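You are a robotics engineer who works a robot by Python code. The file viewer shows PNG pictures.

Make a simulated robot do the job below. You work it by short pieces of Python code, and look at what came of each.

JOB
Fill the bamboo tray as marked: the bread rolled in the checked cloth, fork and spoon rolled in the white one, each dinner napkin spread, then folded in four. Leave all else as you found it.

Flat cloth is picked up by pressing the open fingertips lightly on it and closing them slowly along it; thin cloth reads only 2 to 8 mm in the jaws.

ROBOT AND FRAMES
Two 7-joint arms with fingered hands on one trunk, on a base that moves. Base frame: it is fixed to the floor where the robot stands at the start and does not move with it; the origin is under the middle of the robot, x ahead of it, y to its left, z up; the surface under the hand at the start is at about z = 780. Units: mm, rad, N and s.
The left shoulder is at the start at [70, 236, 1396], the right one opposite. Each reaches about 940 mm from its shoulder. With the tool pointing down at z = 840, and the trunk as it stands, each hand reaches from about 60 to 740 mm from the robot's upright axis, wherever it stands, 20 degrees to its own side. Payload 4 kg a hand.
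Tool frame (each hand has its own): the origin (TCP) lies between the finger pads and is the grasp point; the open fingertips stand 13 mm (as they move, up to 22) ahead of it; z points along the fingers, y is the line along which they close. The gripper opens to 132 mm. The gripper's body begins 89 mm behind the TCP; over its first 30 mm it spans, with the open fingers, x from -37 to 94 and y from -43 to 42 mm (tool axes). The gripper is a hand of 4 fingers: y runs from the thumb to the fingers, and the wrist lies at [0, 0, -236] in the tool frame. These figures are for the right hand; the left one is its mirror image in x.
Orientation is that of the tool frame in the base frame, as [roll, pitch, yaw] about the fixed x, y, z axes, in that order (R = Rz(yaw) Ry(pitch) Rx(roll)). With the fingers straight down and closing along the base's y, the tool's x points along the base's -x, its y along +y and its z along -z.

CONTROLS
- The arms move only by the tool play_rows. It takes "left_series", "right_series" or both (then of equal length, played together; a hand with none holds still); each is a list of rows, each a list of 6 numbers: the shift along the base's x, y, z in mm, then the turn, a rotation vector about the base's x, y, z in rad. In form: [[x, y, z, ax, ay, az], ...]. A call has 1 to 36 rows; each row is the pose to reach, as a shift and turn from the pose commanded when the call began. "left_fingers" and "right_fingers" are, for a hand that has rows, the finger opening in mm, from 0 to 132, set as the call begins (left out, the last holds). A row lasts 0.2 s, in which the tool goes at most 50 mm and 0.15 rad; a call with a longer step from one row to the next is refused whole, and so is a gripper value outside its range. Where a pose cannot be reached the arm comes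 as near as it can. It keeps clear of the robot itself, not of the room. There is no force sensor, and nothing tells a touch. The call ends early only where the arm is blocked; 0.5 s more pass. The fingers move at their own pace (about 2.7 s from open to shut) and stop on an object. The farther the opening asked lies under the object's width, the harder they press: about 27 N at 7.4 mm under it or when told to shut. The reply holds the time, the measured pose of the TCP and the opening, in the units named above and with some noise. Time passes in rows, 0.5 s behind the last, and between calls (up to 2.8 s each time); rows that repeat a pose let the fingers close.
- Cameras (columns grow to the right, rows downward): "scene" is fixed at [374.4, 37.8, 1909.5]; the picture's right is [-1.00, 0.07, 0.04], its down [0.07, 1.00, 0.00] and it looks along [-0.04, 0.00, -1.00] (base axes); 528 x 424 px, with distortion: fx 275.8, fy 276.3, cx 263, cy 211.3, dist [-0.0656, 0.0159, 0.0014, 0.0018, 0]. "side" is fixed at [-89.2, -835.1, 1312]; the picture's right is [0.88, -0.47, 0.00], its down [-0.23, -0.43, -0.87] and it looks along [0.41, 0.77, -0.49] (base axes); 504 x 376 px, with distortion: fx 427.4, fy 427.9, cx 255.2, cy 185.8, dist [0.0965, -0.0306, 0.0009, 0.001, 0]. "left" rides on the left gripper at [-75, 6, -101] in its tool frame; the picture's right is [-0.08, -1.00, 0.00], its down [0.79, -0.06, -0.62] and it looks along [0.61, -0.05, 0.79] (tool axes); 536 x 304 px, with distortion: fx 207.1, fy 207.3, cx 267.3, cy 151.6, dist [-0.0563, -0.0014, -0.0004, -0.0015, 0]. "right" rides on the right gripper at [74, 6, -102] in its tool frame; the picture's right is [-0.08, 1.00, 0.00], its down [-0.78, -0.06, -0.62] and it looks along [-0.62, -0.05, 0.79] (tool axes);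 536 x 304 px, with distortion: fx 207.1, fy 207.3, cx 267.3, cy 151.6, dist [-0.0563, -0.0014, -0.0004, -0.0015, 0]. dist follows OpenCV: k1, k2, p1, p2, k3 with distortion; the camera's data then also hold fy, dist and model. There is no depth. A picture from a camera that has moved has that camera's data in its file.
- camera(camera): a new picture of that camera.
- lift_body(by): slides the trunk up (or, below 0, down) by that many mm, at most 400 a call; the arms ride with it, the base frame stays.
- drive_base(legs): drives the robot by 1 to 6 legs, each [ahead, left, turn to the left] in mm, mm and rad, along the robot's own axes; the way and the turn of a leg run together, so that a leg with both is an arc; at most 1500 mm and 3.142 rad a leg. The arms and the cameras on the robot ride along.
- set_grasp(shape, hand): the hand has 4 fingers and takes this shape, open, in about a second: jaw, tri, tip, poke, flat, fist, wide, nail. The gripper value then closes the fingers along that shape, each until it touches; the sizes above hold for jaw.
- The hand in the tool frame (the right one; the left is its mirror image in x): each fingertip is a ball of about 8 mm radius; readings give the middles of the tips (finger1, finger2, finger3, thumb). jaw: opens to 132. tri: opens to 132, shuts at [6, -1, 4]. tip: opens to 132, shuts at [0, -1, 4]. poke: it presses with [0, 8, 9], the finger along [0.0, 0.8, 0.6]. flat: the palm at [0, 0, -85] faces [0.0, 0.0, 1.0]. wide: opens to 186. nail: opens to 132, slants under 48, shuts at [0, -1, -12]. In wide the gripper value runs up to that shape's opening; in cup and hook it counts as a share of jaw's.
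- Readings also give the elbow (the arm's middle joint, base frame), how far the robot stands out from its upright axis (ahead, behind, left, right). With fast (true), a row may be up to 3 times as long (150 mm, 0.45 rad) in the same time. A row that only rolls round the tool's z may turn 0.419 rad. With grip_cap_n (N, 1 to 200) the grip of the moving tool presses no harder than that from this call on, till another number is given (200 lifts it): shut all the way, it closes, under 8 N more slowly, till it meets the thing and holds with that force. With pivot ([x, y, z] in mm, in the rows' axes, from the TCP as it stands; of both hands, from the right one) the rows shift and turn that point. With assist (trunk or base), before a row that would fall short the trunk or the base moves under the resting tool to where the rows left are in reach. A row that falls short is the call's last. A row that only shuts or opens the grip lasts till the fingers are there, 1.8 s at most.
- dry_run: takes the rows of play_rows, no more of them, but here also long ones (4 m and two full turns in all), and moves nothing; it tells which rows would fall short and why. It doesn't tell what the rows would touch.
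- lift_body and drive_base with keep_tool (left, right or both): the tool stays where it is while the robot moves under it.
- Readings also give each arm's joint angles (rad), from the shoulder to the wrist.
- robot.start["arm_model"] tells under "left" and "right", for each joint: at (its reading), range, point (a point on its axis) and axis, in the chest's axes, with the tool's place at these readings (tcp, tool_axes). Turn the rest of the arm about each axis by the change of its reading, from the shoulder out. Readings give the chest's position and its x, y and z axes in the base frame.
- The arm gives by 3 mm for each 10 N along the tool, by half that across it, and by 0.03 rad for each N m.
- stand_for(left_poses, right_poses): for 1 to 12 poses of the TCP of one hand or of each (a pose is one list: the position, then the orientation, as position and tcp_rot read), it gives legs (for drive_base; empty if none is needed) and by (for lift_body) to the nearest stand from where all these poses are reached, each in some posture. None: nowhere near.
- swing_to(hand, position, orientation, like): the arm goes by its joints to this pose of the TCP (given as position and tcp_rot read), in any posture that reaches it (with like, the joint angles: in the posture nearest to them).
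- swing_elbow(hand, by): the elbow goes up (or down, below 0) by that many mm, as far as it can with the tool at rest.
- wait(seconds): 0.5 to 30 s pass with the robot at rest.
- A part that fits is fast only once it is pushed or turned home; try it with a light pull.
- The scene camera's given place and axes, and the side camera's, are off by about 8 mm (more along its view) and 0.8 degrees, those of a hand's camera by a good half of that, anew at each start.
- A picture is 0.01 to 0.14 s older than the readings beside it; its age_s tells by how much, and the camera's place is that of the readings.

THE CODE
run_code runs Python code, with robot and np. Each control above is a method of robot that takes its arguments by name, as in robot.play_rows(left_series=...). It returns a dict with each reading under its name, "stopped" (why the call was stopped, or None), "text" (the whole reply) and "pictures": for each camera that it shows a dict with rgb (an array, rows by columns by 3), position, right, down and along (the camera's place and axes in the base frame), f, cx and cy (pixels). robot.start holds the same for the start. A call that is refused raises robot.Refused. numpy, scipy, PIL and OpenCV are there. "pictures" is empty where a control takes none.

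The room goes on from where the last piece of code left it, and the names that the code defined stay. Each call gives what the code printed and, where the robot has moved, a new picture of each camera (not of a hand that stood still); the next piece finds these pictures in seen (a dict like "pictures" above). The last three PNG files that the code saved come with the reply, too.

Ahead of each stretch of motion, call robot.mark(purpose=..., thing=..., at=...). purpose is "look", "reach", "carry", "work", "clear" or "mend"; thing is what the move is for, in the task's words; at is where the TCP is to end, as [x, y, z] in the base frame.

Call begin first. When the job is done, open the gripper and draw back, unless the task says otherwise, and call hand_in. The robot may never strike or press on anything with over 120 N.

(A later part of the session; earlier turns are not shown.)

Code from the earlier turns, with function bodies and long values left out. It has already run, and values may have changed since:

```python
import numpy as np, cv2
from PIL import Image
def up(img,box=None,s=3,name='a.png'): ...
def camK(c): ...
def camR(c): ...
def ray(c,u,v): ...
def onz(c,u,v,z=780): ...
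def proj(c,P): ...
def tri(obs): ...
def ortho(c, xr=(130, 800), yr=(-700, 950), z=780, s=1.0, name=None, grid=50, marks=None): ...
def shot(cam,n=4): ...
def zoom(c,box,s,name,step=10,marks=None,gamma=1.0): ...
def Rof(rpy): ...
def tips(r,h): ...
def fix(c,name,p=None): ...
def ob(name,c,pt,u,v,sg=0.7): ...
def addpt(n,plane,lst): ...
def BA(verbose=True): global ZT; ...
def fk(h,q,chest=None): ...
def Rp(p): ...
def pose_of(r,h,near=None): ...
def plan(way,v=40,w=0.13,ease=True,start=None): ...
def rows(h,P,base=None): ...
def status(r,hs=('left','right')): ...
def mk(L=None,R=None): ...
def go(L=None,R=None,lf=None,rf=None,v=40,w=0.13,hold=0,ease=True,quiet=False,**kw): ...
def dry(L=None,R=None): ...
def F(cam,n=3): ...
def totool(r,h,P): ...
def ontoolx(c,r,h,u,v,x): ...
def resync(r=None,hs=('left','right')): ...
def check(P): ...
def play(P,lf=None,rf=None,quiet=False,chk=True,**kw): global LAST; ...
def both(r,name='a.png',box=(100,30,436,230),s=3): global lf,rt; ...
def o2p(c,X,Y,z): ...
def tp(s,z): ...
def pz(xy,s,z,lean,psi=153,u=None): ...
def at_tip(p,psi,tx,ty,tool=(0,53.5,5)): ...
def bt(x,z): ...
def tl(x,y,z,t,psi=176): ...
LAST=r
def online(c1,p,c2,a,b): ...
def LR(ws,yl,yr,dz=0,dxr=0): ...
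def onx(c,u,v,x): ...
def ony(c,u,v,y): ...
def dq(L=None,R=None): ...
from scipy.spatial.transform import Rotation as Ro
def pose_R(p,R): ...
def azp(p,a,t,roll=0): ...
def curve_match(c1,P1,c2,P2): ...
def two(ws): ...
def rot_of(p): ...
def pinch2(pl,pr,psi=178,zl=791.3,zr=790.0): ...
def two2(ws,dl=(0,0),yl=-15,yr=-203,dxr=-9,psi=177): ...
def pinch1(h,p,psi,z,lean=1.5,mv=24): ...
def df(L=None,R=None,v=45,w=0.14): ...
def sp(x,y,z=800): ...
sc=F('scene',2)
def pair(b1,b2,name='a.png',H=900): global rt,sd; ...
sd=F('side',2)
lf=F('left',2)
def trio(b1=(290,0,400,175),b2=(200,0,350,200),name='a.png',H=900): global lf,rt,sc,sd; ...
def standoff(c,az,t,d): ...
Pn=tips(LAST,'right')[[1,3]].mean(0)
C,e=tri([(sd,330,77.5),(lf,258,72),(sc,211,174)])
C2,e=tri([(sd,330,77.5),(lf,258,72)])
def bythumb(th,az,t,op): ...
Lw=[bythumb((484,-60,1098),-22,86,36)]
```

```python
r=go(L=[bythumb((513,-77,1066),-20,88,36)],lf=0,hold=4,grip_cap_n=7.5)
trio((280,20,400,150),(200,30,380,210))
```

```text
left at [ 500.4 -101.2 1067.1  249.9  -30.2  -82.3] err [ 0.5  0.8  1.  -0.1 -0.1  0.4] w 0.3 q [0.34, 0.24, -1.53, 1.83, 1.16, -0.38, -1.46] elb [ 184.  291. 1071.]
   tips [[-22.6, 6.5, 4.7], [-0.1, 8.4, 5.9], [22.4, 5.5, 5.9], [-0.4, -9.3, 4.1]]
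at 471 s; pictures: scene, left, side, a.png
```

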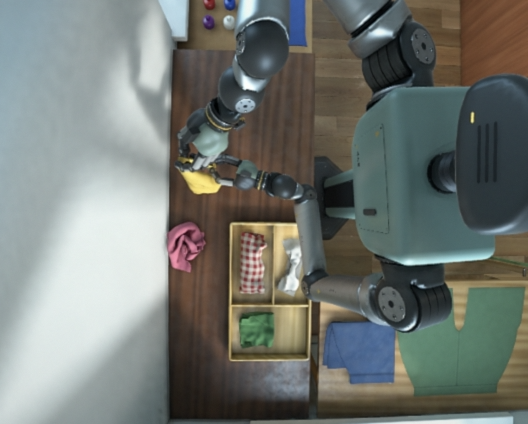

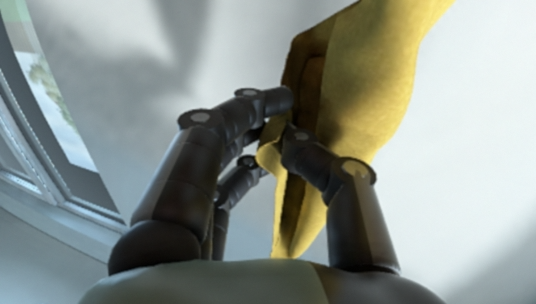

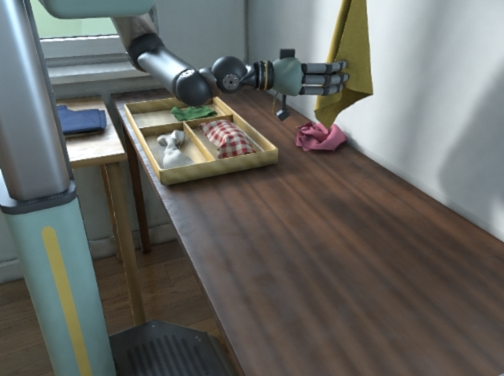

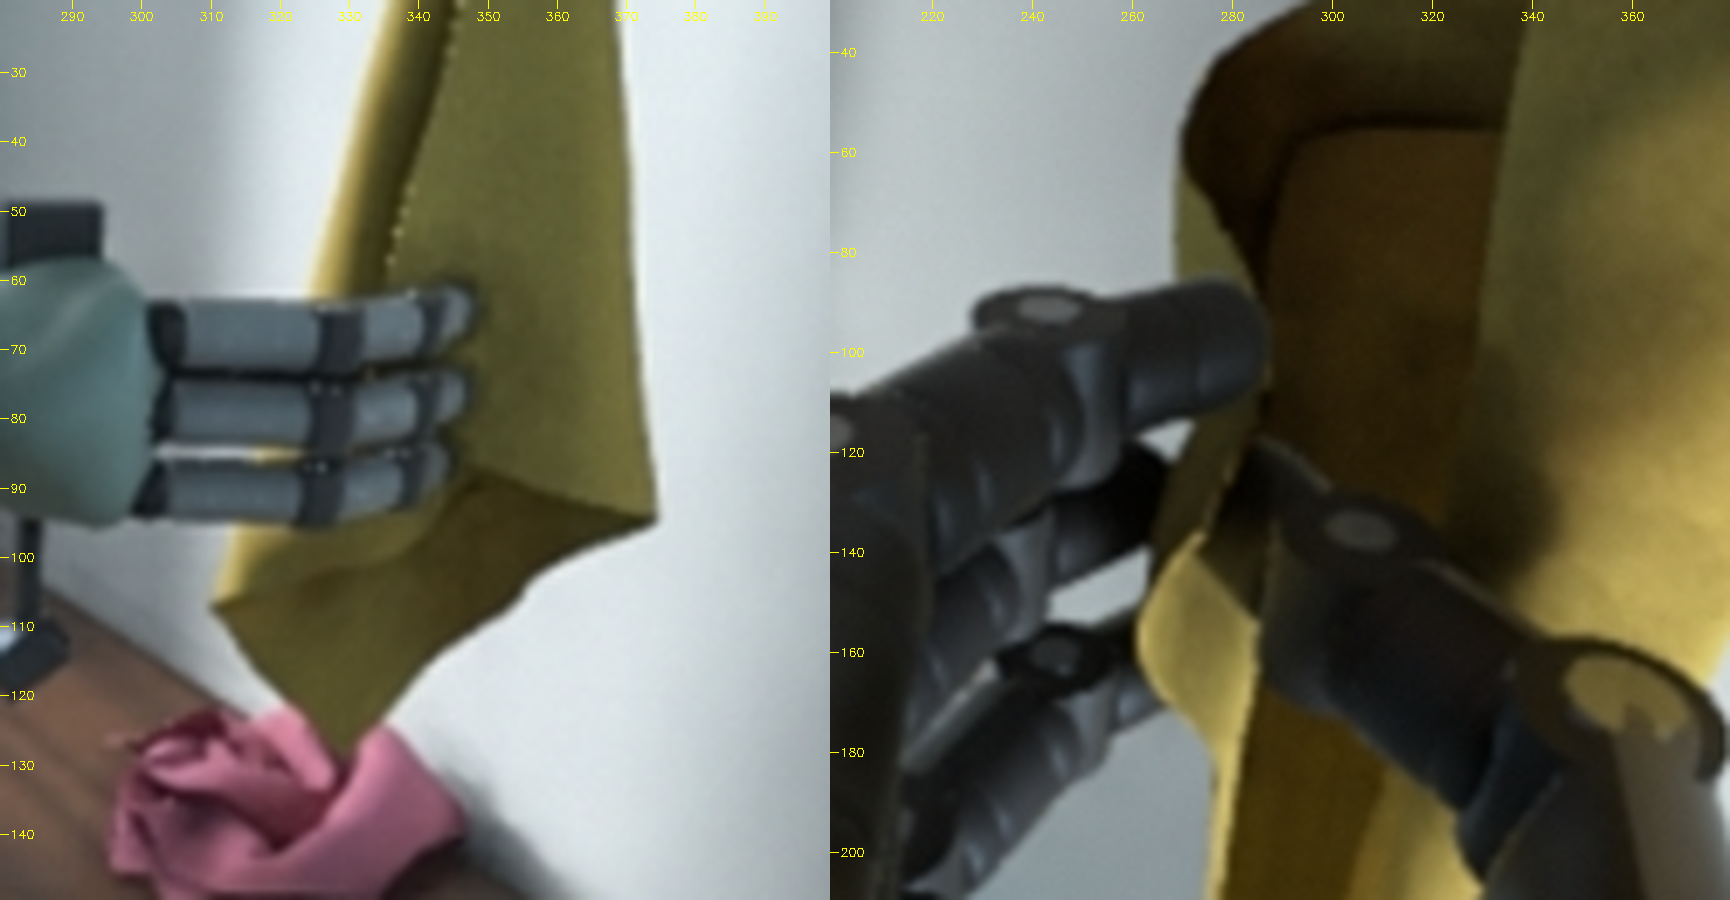

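```python
Rw=[azp((540,-165,1275),-45,42),azp((540,-235,1235),-22,36),[540,-272,1180,180,24,0]]
Lw=[standoff((470,-85,1085),-35,82,0),standoff((495,-55,1125),-60,65,0),[540,-38,1180,180,-38,0]]
print(df(L=Lw,R=Rw))
lay=[(600,1110,119,35,20,0,-155),(590,1070,119,35,20,0,-155),(525,990,119,30,18,-5,-155),(425,875,119,25,14,-12,-155),(370,815,119,20,10,-18,-155),(340,806,119,18,10,-22,-155)]
W=two(lay); print(df(L=Lw+W['L'],R=Rw+W['R']))
P_=plan(mk(Lw,Rw),30,0.11,True); print(np.round(np.linalg.norm(P_['left'][:,:3]-P_['right'][:,:3],axis=1)))
```

```text
('OK', 15)
('OK', 29)
[223. 219. 218. 218. 218. 217. 216. 215. 215. 215. 215. 216. 216. 217. 219. 222. 224. 227. 230. 233. 234.]
at 473 s; pictures: scene, side
```

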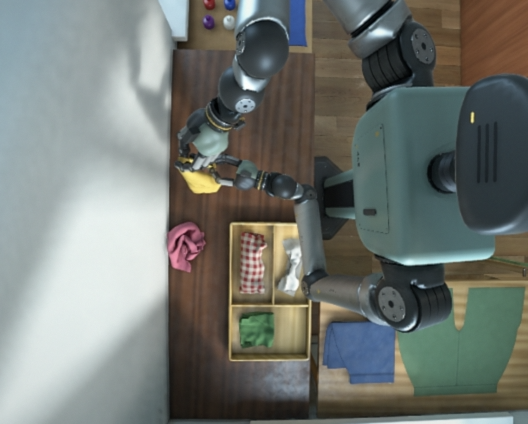

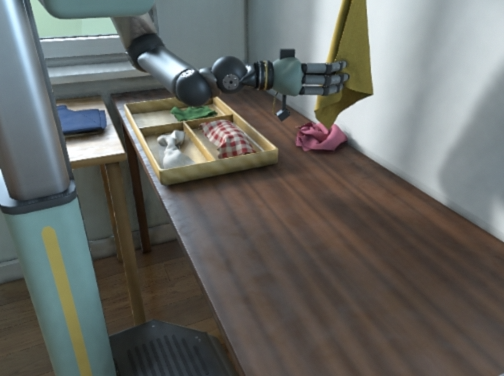

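```python
robot.mark(purpose='work',thing='yellow dinner napkin (spread it)',at=[560,-38,1160])
Rw=[azp((540,-165,1275),-45,42),azp((548,-235,1225),-22,36),[565,-272,1160,180,22,0]]
Lw=[standoff((470,-85,1085),-35,82,0),standoff((500,-55,1118),-60,65,0),[565,-38,1160,180,-36,0]]
r=go(L=Lw,R=Rw,v=30,w=0.11)
sd=F('side',1); zoom(sd,(280,0,504,200),4.5,'a.png',step=20)
both(r,'b.png',(130,0,410,200),2.6)
```

```text
left at [ 565.5  -37.2 1161.   180.3  -36.    -0.1] err [ 0.5  0.8  1.   0.3 -0.  -0.1] w 0.3 q [1.58, 0.51, -1.51, 1.62, -1.05, 0.27, -0.37] elb [ 388.  378. 1400.]
   tips [[-22.7, -2.7, 4.1], [0.2, 11.0, 7.5], [22.8, -2.6, 4.3], [-1.7, -4.8, 2.8]]
right at [ 564.9 -272.1 1161.   180.3   22.1   -0.2] err [-0.1 -0.1  1.   0.3  0.1 -0.2] w 0.1 q [1.91, 0.94, -1.89, 1.6, -1.27, 0.5, -0.85] elb [ 288. -496. 1461.]
   tips [[22.8, -2.8, 2.9], [-0.1, 10.3, 8.3], [-23.2, 1.1, 3.9], [0.3, -6.7, 4.1]]
at 480 s; pictures: scene, right, left, side, a.png, b.png
```

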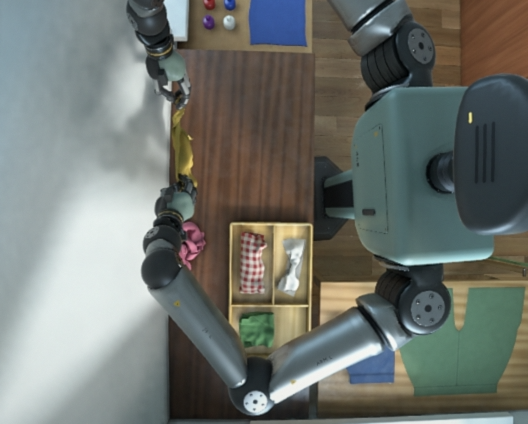

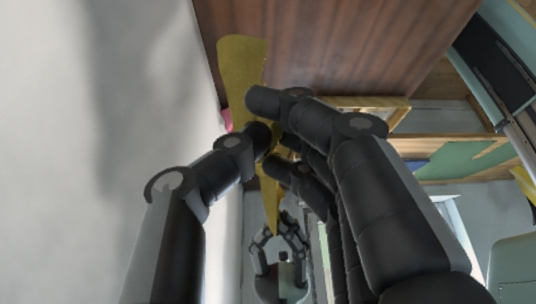

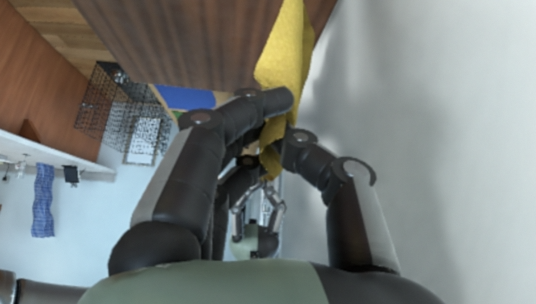

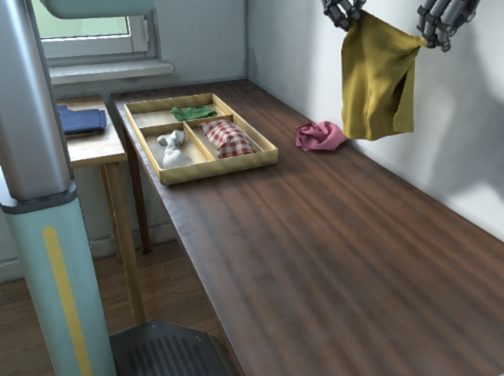

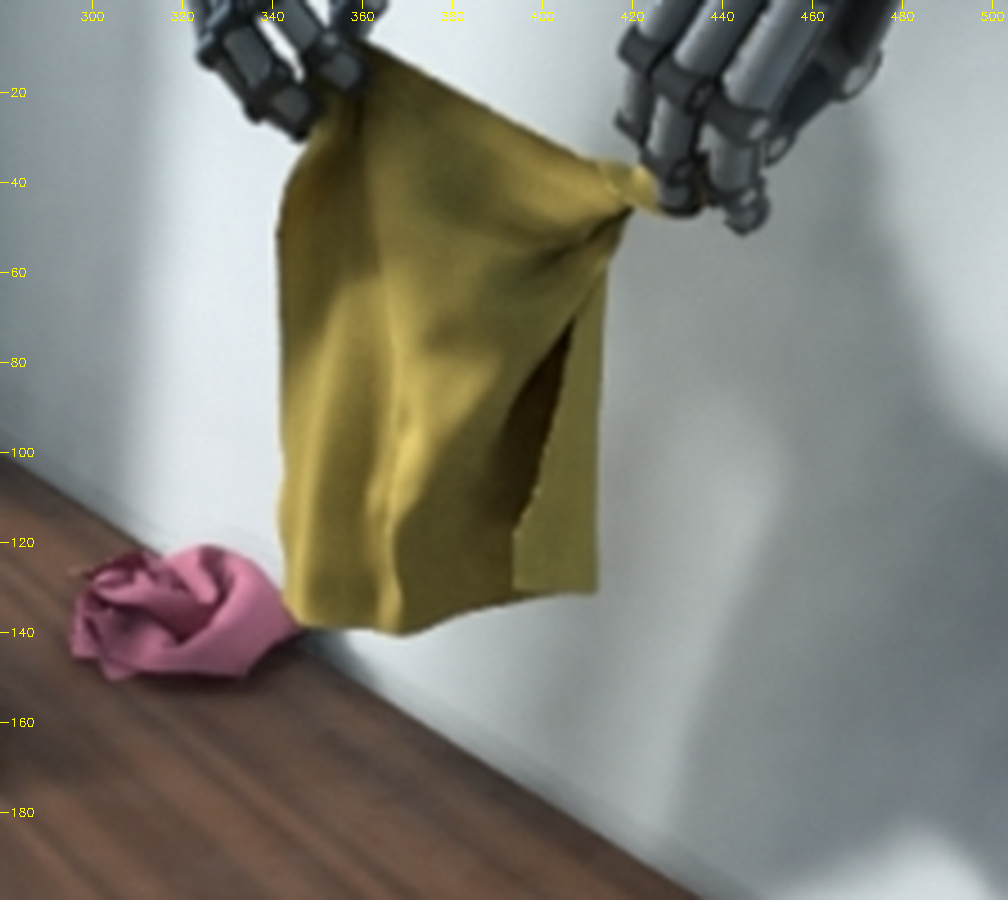

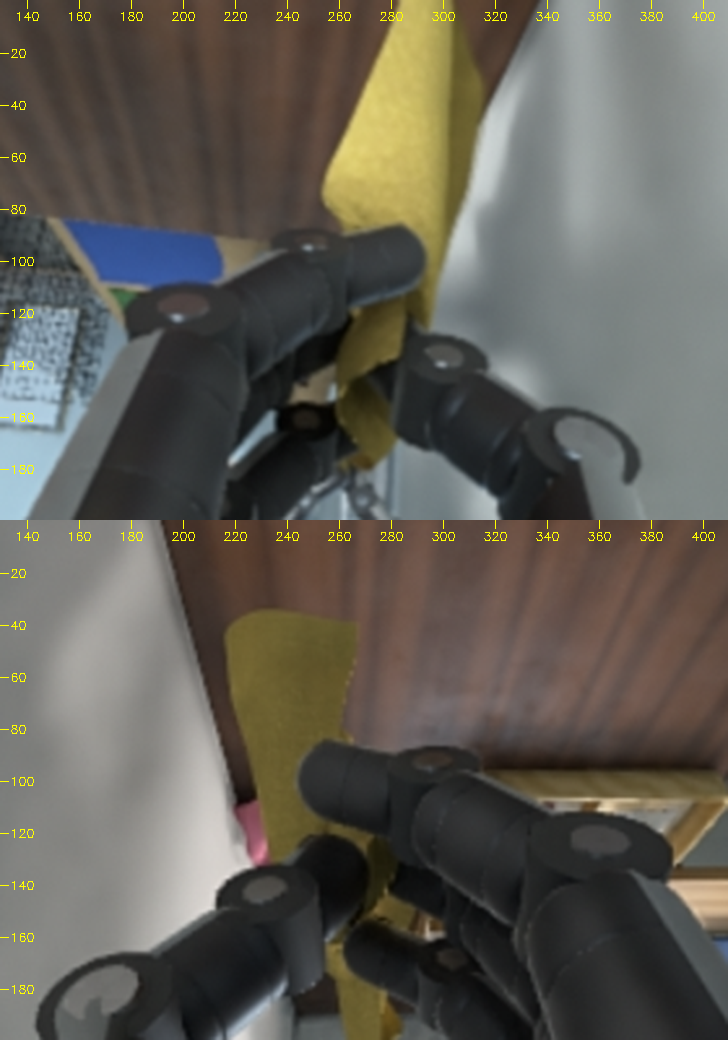

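```python
sd=F('side',1); rt=F('right',1); sc=F('scene',1)
print('corner',tri([(sd,393.5,131),(rt,267,39)]))
print('fold',tri([(sd,412,131),(rt,217,42)]))
print(curve_match(sd,[(400,130.5),(406,131)],rt,[(267,39),(250,36),(232,35),(220,38),(217,45)]))
zoom(sc,(160,90,220,200),8,'a.png',step=10)
for tr in (10,0,-10):
    lay=[(600,1110,116,33,tr+8,0,-155),(600,1060,116,30,tr,0,-155),(535,985,117,28,tr,-5,-155),(430,875,117,22,tr,-12,-155),(370,815,117,18,tr*.5,-18,-155),(340,806,117,15,0,-22,-155)]
    print(tr,df(**two(lay)))
```

```text
corner (array([ 563.7, -213.9,  968. ]), [2.093441242358804, 2.0934412423587085])
fold (array([ 634.1, -202. ,  948.5]), [0.12039628633612423, 0.12039628633606214])
[(array([ 583., -215.,  964.]), 0.0), (array([ 601., -215.,  960.]), 0.0)]
10 ('OK', 11)
0 ('OK', 12)
-10 ('OK', 13)
at 480 s; pictures: scene, side, a.png
```

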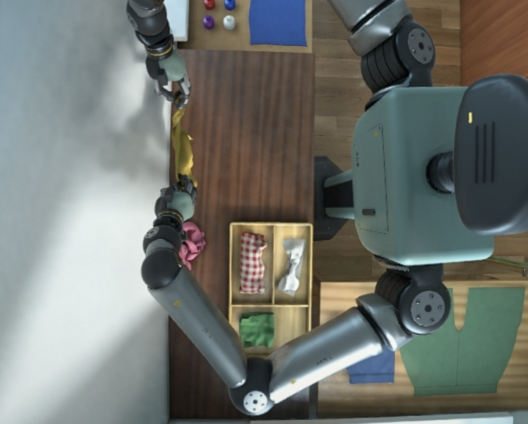

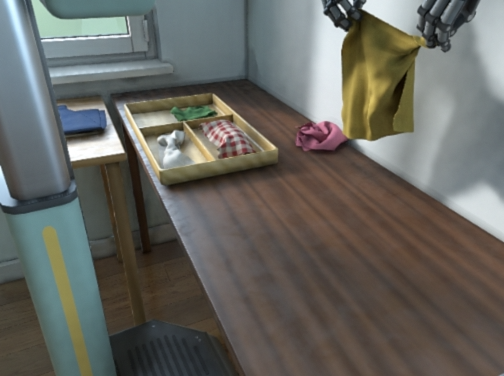

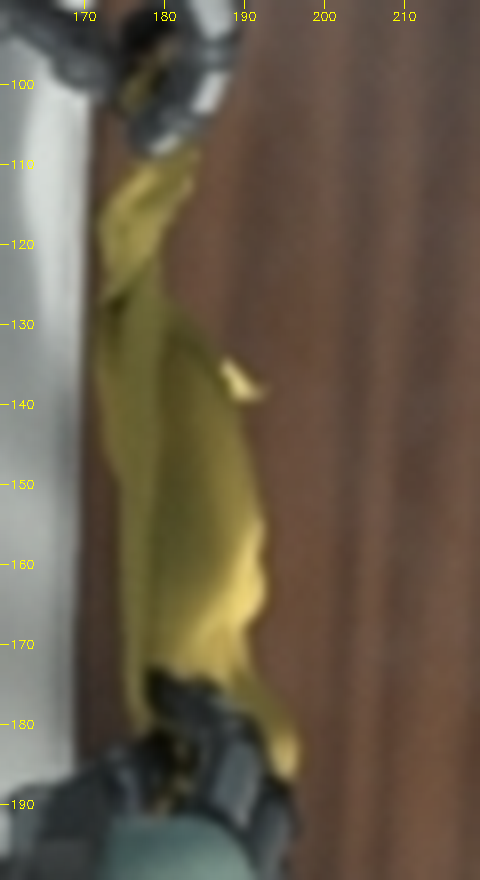

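```python
sd=F('side',4); rt=F('right',4); lf=F('left',4)
zoom(sd,(385,15,465,90),12,'a.png',step=10,gamma=0.8)
a=zoom(rt,(220,90,320,250),6,None,step=20,gamma=0.7); b=zoom(lf,(220,90,320,250),6,None,step=20,gamma=0.7)
Image.fromarray(np.hstack([a,b])).save('b.png')
```

```text
at 480 s; pictures: a.png, b.png
```

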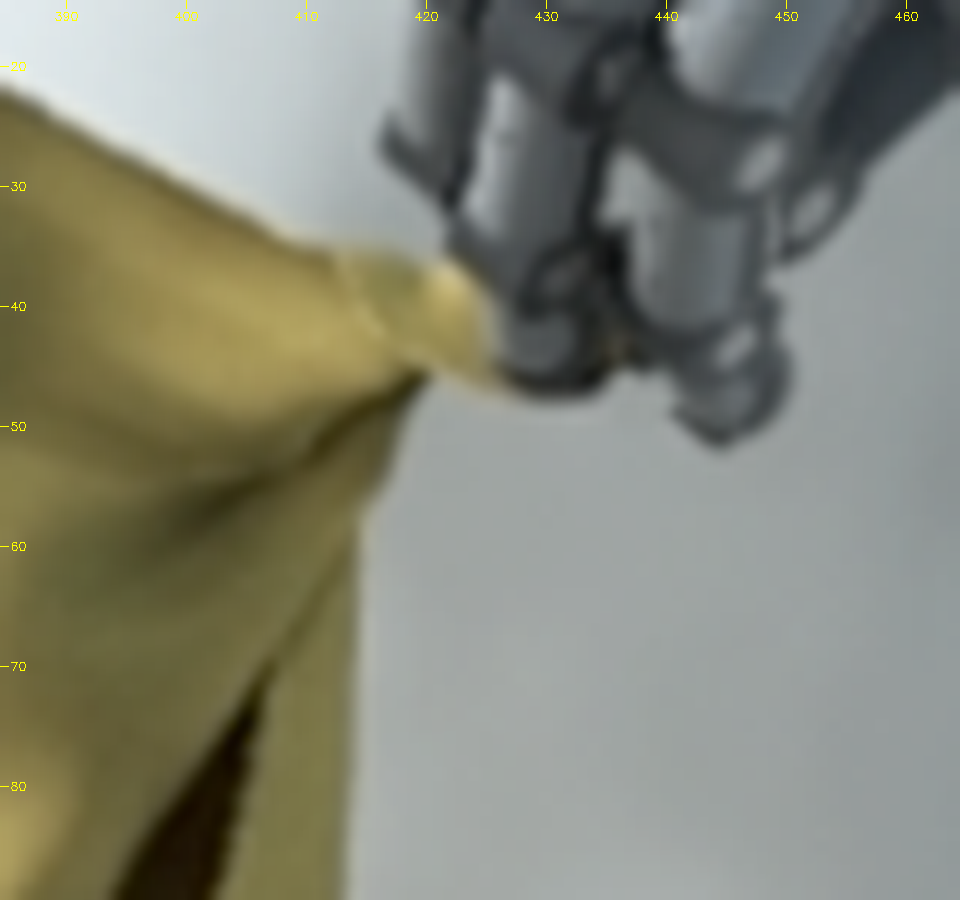

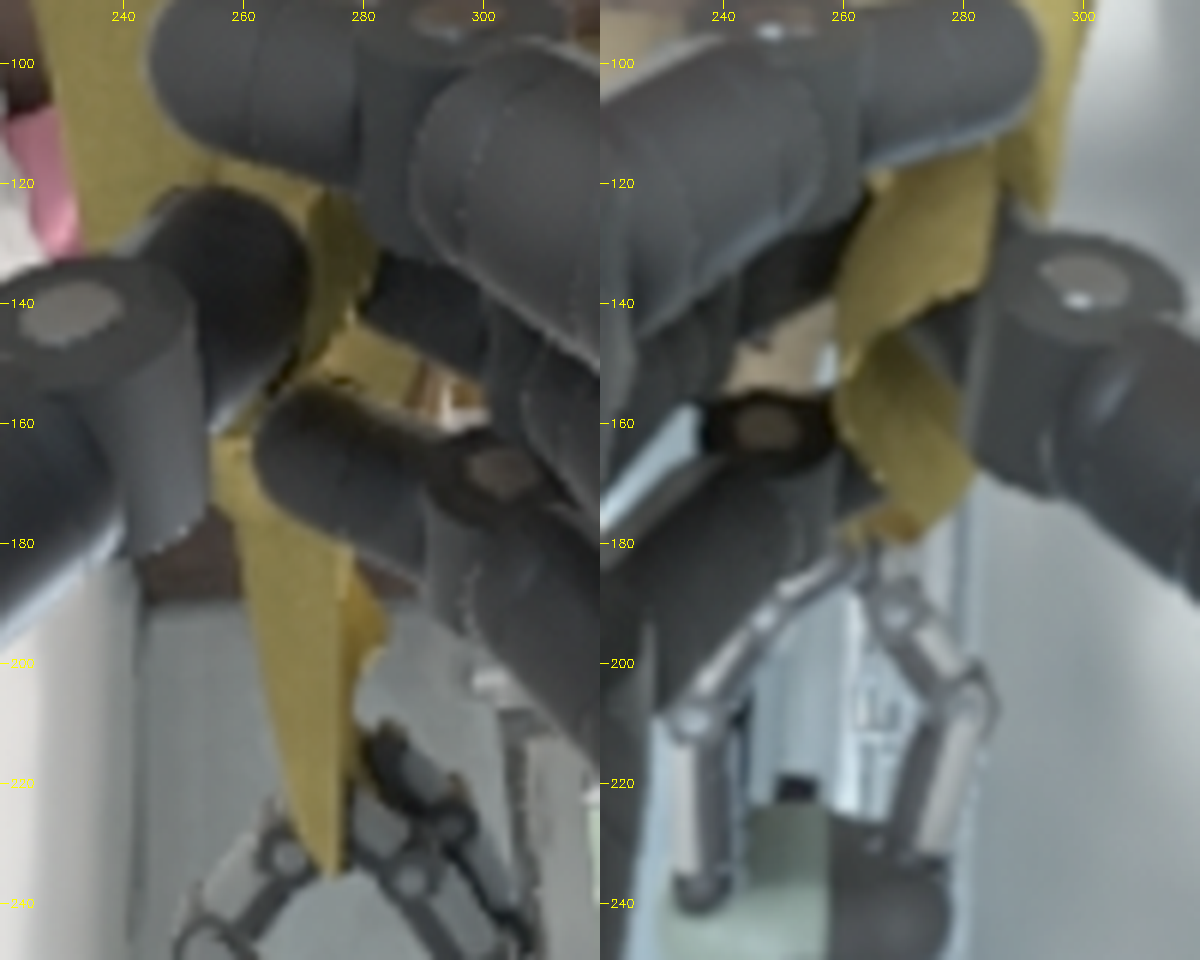

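```python
Lw=[[565,-44,1155,180,-36,0],[565,-44,1150,180,-36,0]]
for hd,t in [(20,60),(0,60),(40,55)]:
    Rw=[[565,-262,1155,100,42,0],[565,-268,1150,hd,t,0]]
    lay=[(600,1090,-30,t,0,0),(595,1050,-28,t,0,0),(535,985,-26,t,-5,0),(430,875,-22,t-5,-12,0),(370,820,-18,t-12,-18,0),(345,812,-15,t-15,-22,0)]
    L2=[[a[0],-42,a[1],180,a[2],a[4]] for a in lay]; R2=[[a[0],-270,a[1],hd+(60-hd)*i/5,a[3],0] for i,a in enumerate(lay)]
    print(hd,t,df(L=Lw+L2,R=Rw+R2,v=49,w=0.147))
```

```text
Traceback (most recent call last):
  File "code194", line 6, in <module>
    print(hd,t,df(L=Lw+L2,R=Rw+R2,v=49,w=0.147))
               ~~^^^^^^^^^^^^^^^^^^^^^^^^^^^^^^
  File "code160", line 4, in df
    r=robot.dry_run(**{h+'_series':rows(h,P[h]) for h in P})
Refused: the rows must be a list of 1 to 36 entries
at 480 s; pictures: none, as the robot has not moved
```

```python
def df(L=None,R=None,v=45,w=0.14):
    P=plan(mk(L,R),v,w,False); n=len(list(P.values())[0])
    idx=np.unique(np.round(np.linspace(0,n-1,min(n,36))).astype(int))
    r=robot.dry_run(**{h+'_series':rows(h,P[h][idx]) for h in P})
    t=r['text']; return ('OK',n) if 'every row' in t else (n,' | '.join(l[:200] for l in t.split('\n') if 'short' in l))
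for hd,t in [(20,60),(0,60),(40,55)]:
    Rw=[[565,-262,1155,100,42,0],[565,-268,1150,hd,t,0]]
    lay=[(600,1090,-30,t,0,0),(595,1050,-28,t,0,0),(535,985,-26,t,-5,0),(430,875,-22,t-5,-12,0),(370,820,-18,t-12,-18,0),(345,812,-15,t-15,-22,0)]
    L2=[[a[0],-42,a[1],180,a[2],a[4]] for a in lay]; R2=[[a[0],-270,a[1],hd+(60-hd)*i/5,a[3],0] for i,a in enumerate(lay)]
    print(hd,t,df(L=Lw,R=Rw),df(L=Lw+L2,R=Rw+R2))
```

```text
20 60 ('OK', 21) ('OK', 40)
0 60 ('OK', 23) ('OK', 45)
40 55 ('OK', 18) ('OK', 36)
at 480 s; pictures: scene, side
```

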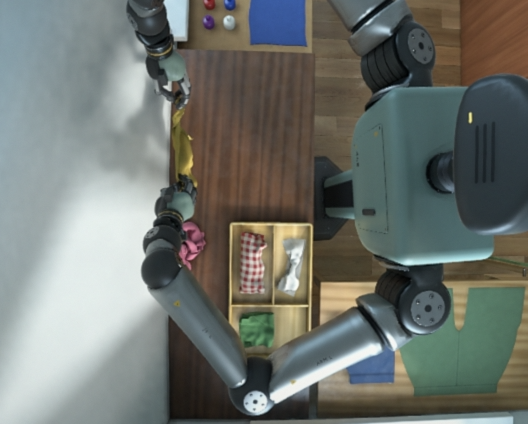

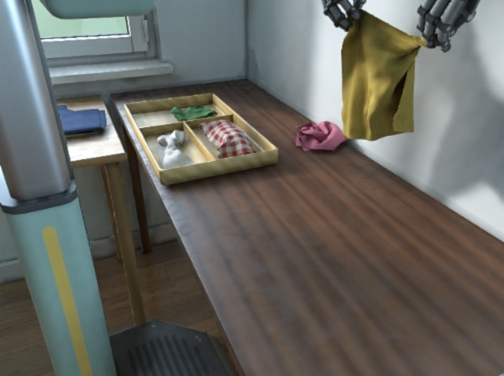

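```python
robot.mark(purpose='mend',thing='twisted corner of the yellow dinner napkin',at=[575,-268,1135])
r=go(L=[[570,-44,1148,180,-36,0],[575,-42,1135,180,-36,0]],R=[[570,-260,1148,100,44,0],[575,-268,1135,20,62,0]],v=30,w=0.14)
sd=F('side',1); zoom(sd,(300,0,504,180),5,'a.png',step=20)
both(r,'b.png',(130,0,410,240),2.2)
```

```text
left at [ 575.5  -43.2 1135.9  180.3  -36.    -0.1] err [ 0.5 -1.2  0.9  0.3 -0.  -0.1] w 0.3 q [1.55, 0.48, -1.53, 1.57, -1.03, 0.26, -0.41] elb [ 392.  369. 1391.]
   tips [[-22.7, -2.7, 4.1], [0.2, 11.0, 7.5], [22.8, -3.9, 4.8], [-1.7, -4.8, 2.8]]
right at [ 574.6 -269.  1135.3   20.7   62.     0.2] err [-0.4 -1.   0.3  0.7  0.   0.2] w 0.1 q [1.3, 1.03, -1.36, 1.25, -1.22, 0.93, 1.54] elb [ 271. -518. 1345.]
   tips [[22.8, -2.8, 2.9], [-0.1, 10.3, 8.3], [-23.2, 1.1, 3.9], [0.0, -6.4, 2.7]]
at 487 s; pictures: scene, right, left, side, a.png, b.png
```

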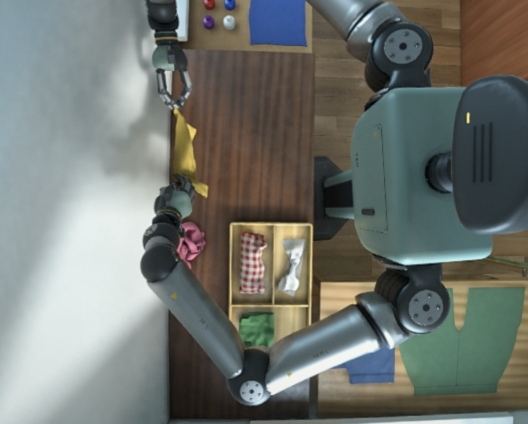

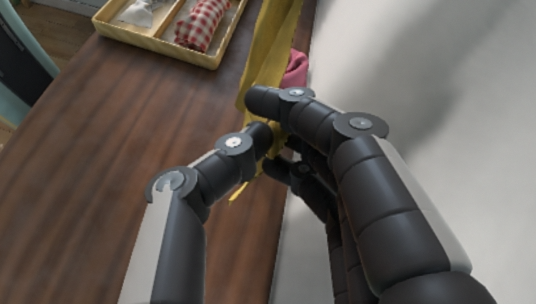

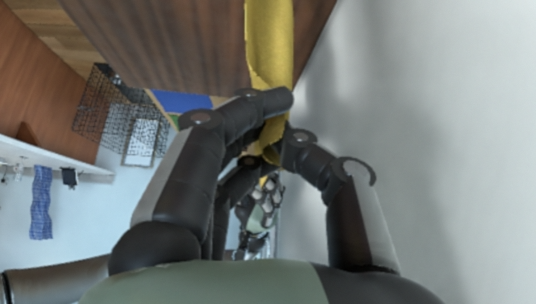

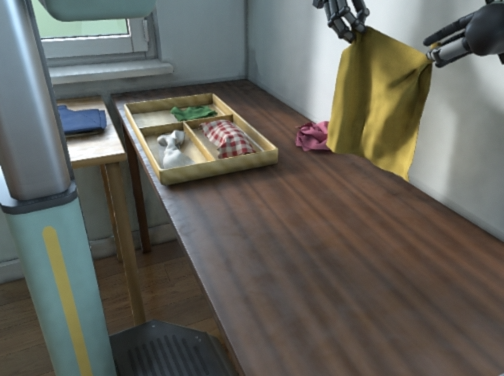

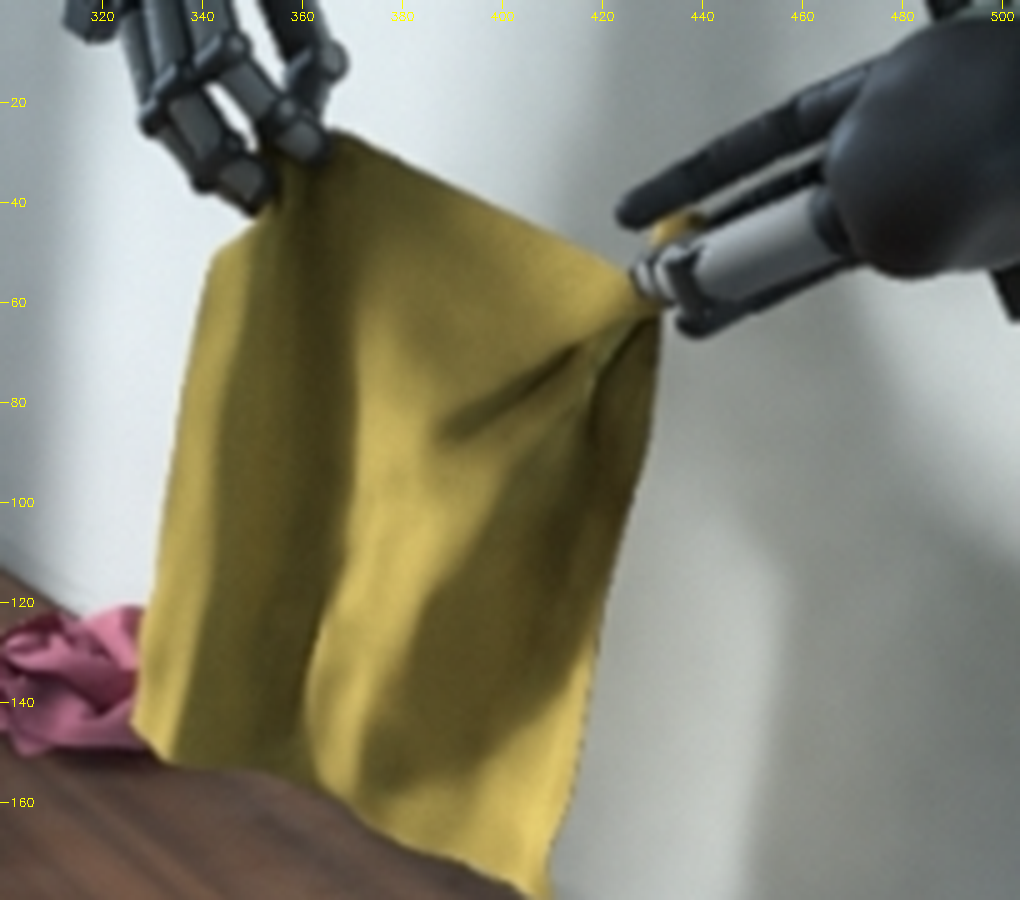

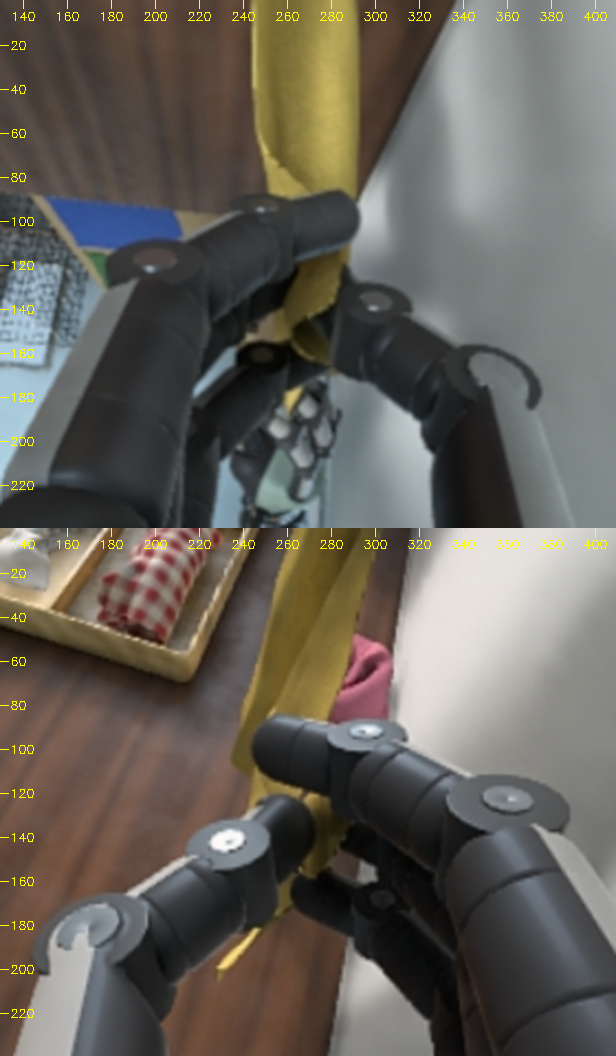

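```python
xs=[602,603,545,435,370,335]; zs=[1095,1055,990,880,824,809]
Lw=[[x,y,z,180,-t,ty] for x,z,y,t,ty in zip(xs,zs,[-41,-40,-40,-40,-40,-40],[33,30,28,24,20,17],[0,0,-5,-12,-18,-24])]
Rw=[[x-d,y,z+dz,h,t,0] for x,z,y,h,t,dz,d in zip(xs,zs,[-268,-269,-269,-269,-269,-269],[20,22,32,52,70,80],[62,62,60,52,44,38],[0,0,0,0,2,3],[0,0,3,8,12,14])]
print(df(L=Lw,R=Rw))
robot.mark(purpose='work',thing='yellow dinner napkin (spread it)',at=[335,-40,809])
r=go(L=Lw,R=Rw,v=[18,18,26,30,24,12])
sd=F('side',2); sc=F('scene',2); zoom(sd,(230,120,480,300),4,'a.png',step=20)
ortho(sc,(230,680),(-380,60),782,2,'b.png')
both(r,'c.png',(60,0,480,240),2.0)
```

```text
('OK', 12)
left at [334.2 -40.  809.7 180.2 -17.1 -23.7] err [-0.8  0.   0.7  0.2 -0.1  0.3] w 0.3 q [0.97, 0.33, -2.12, 1.89, -0.28, -1.06, -0.66] elb [ 341.  326. 1189.]
   tips [[-22.7, -2.7, 4.1], [0.2, 11.0, 7.5], [23.4, -3.3, 3.8], [-1.7, -4.8, 2.8]]
right at [ 319.8 -270.2  812.5   80.2   37.8   -0.2] err [-1.2 -1.2  0.5  0.2 -0.2 -0.2] w 0.1 q [0.69, 1.23, -1.64, 1.74, -0.48, 0.24, 0.48] elb [ 164. -555. 1283.]
   tips [[22.8, -2.8, 2.9], [-0.1, 10.3, 8.3], [-23.2, 1.1, 3.9], [0.0, -6.4, 2.7]]
at 493 s; pictures: scene, right, left, side, a.png, b.png, c.png
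```

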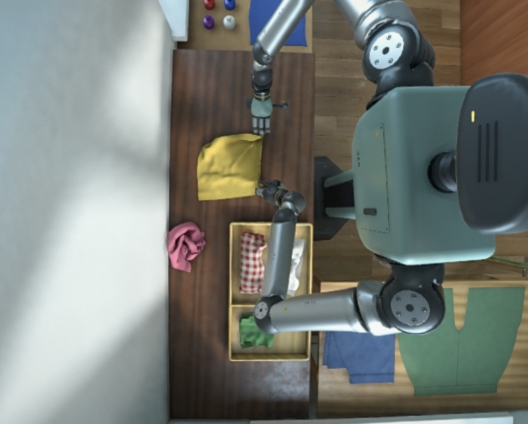

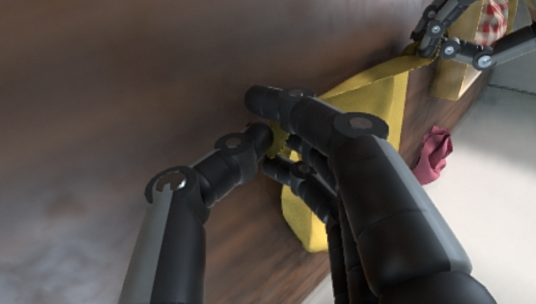

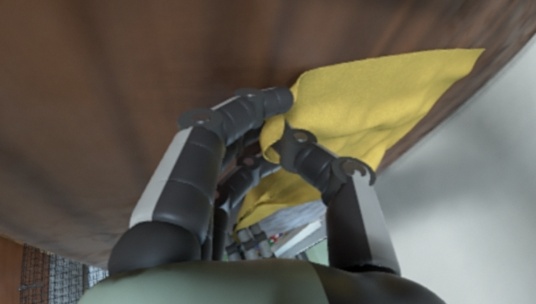

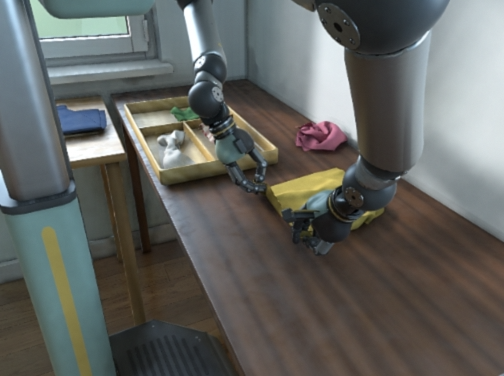

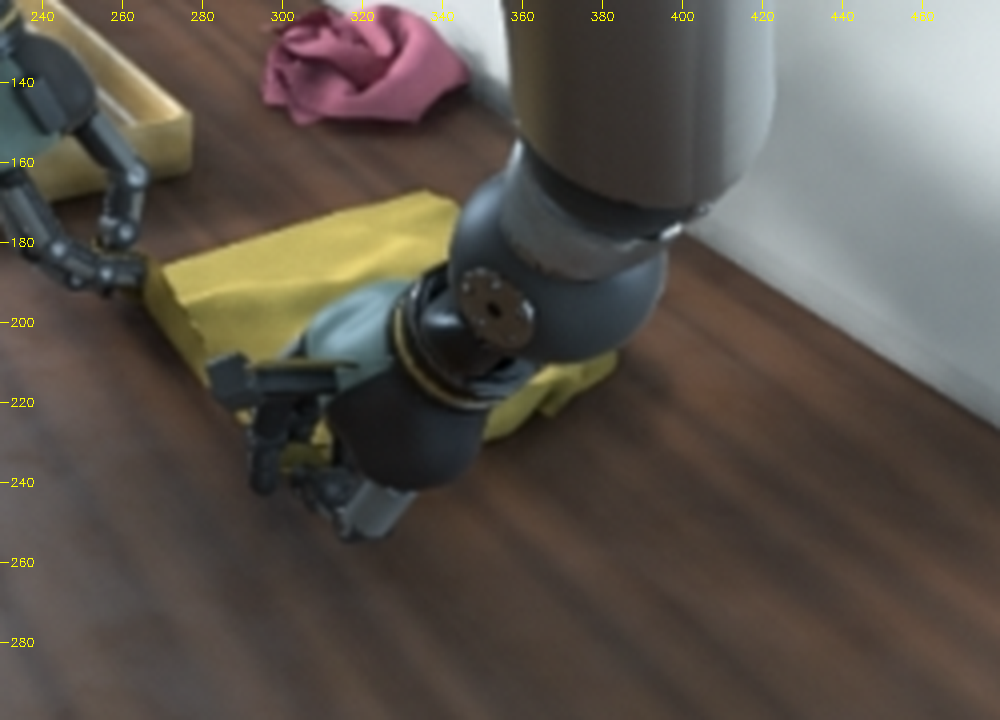

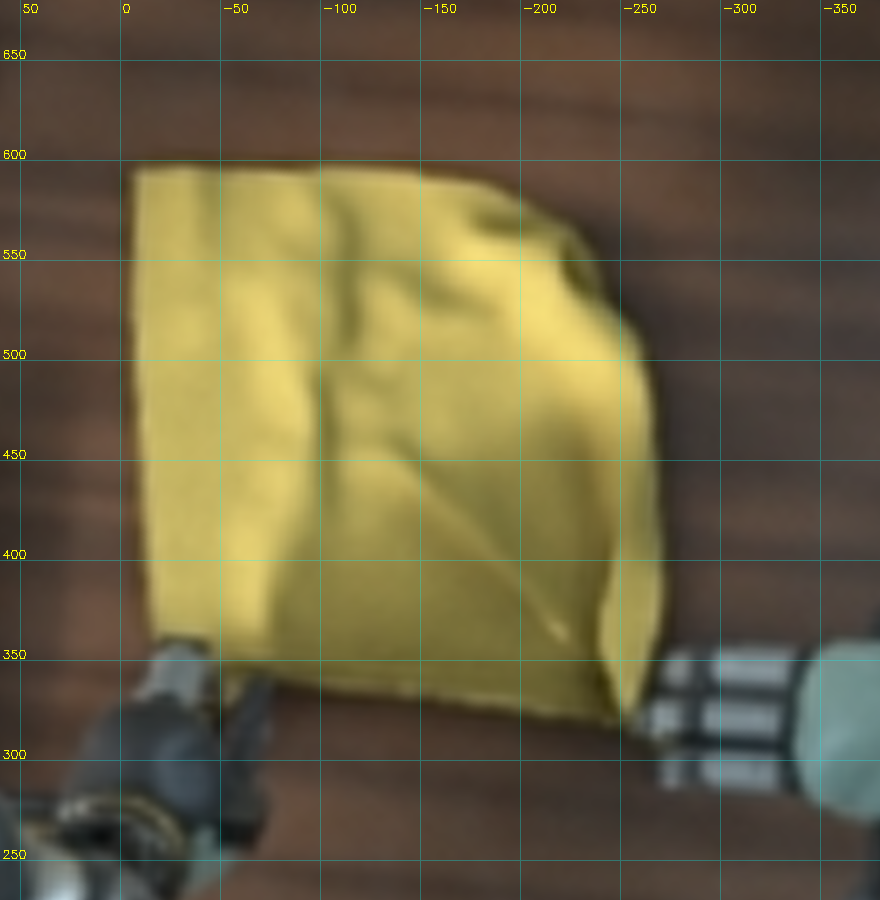

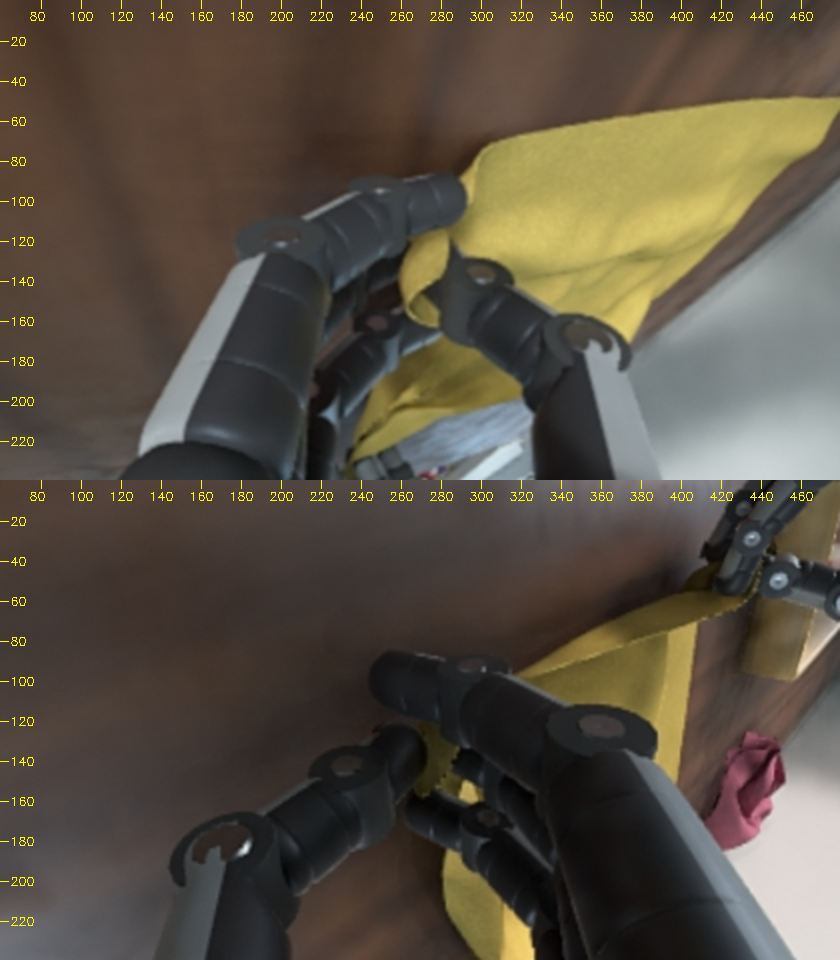

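```python
Lu=[[352,-40,880,180,-22,-14],[365,-40,1000,180,-30,-3],[360,-41,1095,180,-36,3]]
Ru=[[345,-269,882,62,48,0],[363,-269,1000,32,58,0],[360,-268,1095,12,62,0]]
xs=[368,425,520,578,607]; zs=[1050,985,885,825,807]
for ty in (6,10,14):
    Ld=[[x,-40,z,180,-t,k*ty] for x,z,t,k in zip(xs,zs,[33,30,26,22,18],[.5,.8,1,1,1])]
    Rd=[[x-d,-269,z+dz,h,t,k*ty] for x,z,h,t,dz,d,k in zip(xs,zs,[8,0,-12,-22,-28],[60,57,50,44,38],[0,0,0,3,5],[0,3,8,12,14],[.2,.4,.6,.6,.6])]
    print(ty,df(L=Lu+Ld,R=Ru+Rd))
```

```text
6 ('OK', 19)
10 (19, 'left hand would fall short: row 19 (row 19: joint 3 at its end (1 is at the shoulder); short by 13.0 mm and 0.035 rad; the last pose is in reach with the trunk moved by -150.0 mm; with assist the robo')
14 (19, 'left hand would fall short: row 19 (row 19: joint 3 at its end (1 is at the shoulder); short by 25.0 mm and 0.052 rad; the last pose is in reach with the trunk moved by -50.0 mm; with assist the robot')
at 493 s; pictures: scene, side
```

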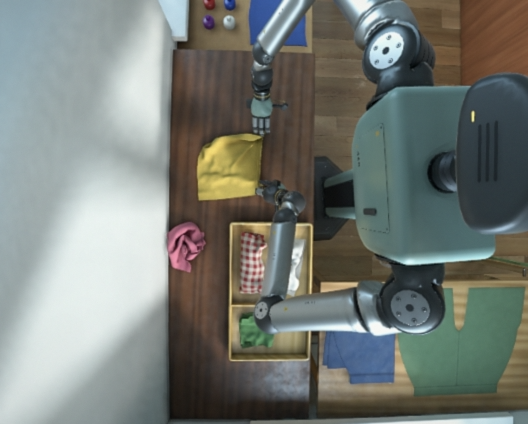

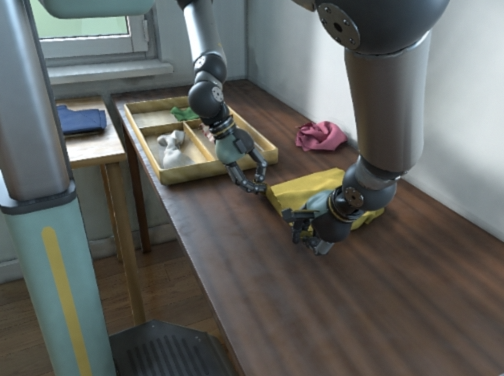

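```python
Lu=[[335,-40,880,180,-22,-12],[325,-40,1000,180,-30,0],[305,-41,1098,180,-36,5]]
Ru=[[328,-269,882,62,48,0],[323,-269,1000,32,58,0],[305,-268,1098,10,62,0]]
xs=[318,378,478,540,572]; zs=[1050,985,885,825,808]
for ty in (12,16,20):
    Ld=[[x,-40,z,180,-t,k*ty] for x,z,t,k in zip(xs,zs,[33,30,27,25,24],[.5,.8,1,1,1])]
    Rd=[[x-d,-269,z+dz,h,t,k*ty] for x,z,h,t,dz,d,k in zip(xs,zs,[8,0,-12,-22,-28],[60,57,50,44,38],[0,0,0,3,5],[0,3,8,12,14],[.2,.4,.6,.6,.6])]
    print(ty,df(L=Lu+Ld,R=Ru+Rd))
robot.mark(purpose='mend',thing='tucked corner of the yellow dinner napkin',at=[305,-41,1098])
r=go(L=Lu,R=Ru,v=28)
```

```text
12 ('OK', 22)
16 ('OK', 22)
20 (22, 'left hand would fall short: row 22 (row 22: joint 3 at its end (1 is at the shoulder); short by 17.0 mm and 0.017 rad; the last pose is in reach with the trunk moved by -150.0 mm; with assist the robo')
left at [ 304.3  -40.3 1099.2  180.3  -36.     5.1] err [-0.7  0.7  1.2  0.3  0.   0.1] w 0.3 q [1.33, 0.66, -1.48, 2.41, -1.03, -0.16, 0.08] elb [ 354.  424. 1327.]
   tips [[-22.7, -2.7, 4.1], [0.2, 11.0, 7.5], [23.0, -4.3, 3.9], [-1.7, -4.8, 2.8]]
right at [ 304.7 -269.4 1099.2   10.7   62.     0.4] err [-0.3 -1.4  1.2  0.7 -0.   0.4] w 0.1 q [0.86, 1.77, -1.4, 2.17, -0.58, 0.81, 1.92] elb [  45. -582. 1426.]
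   tips [[22.8, -2.8, 2.9], [-0.1, 10.3, 8.3], [-23.2, 1.1, 3.9], [0.0, -6.4, 2.7]]
at 496 s; pictures: scene, right, left, side
```

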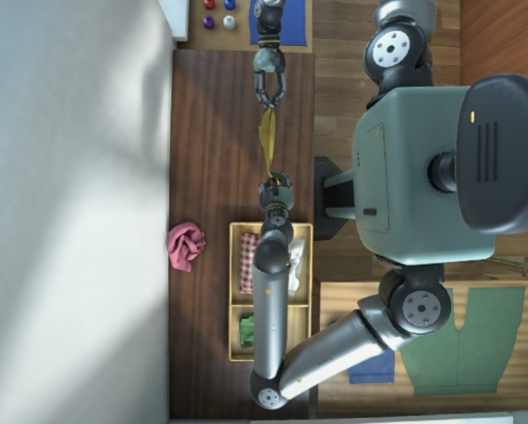

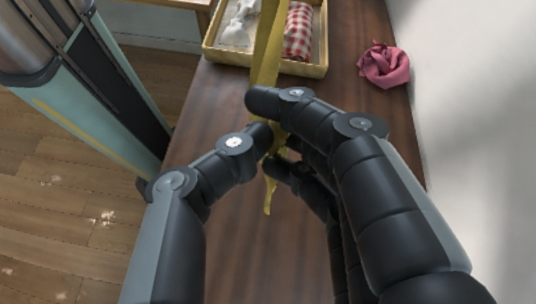

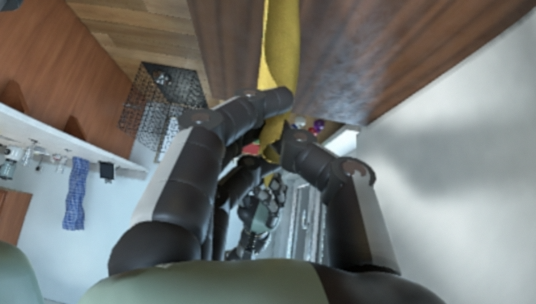

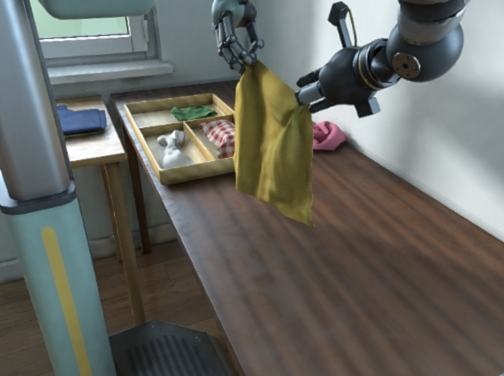

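```python
sd=F('side',1); sc=F('scene',1); zoom(sd,(180,0,400,260),3.6,'a.png',step=20)
zoom(sc,(220,90,320,220),7,'b.png',step=10)
both(r,'c.png',(100,0,440,260),1.9)
```

```text
at 503 s; pictures: a.png, b.png, c.png
```

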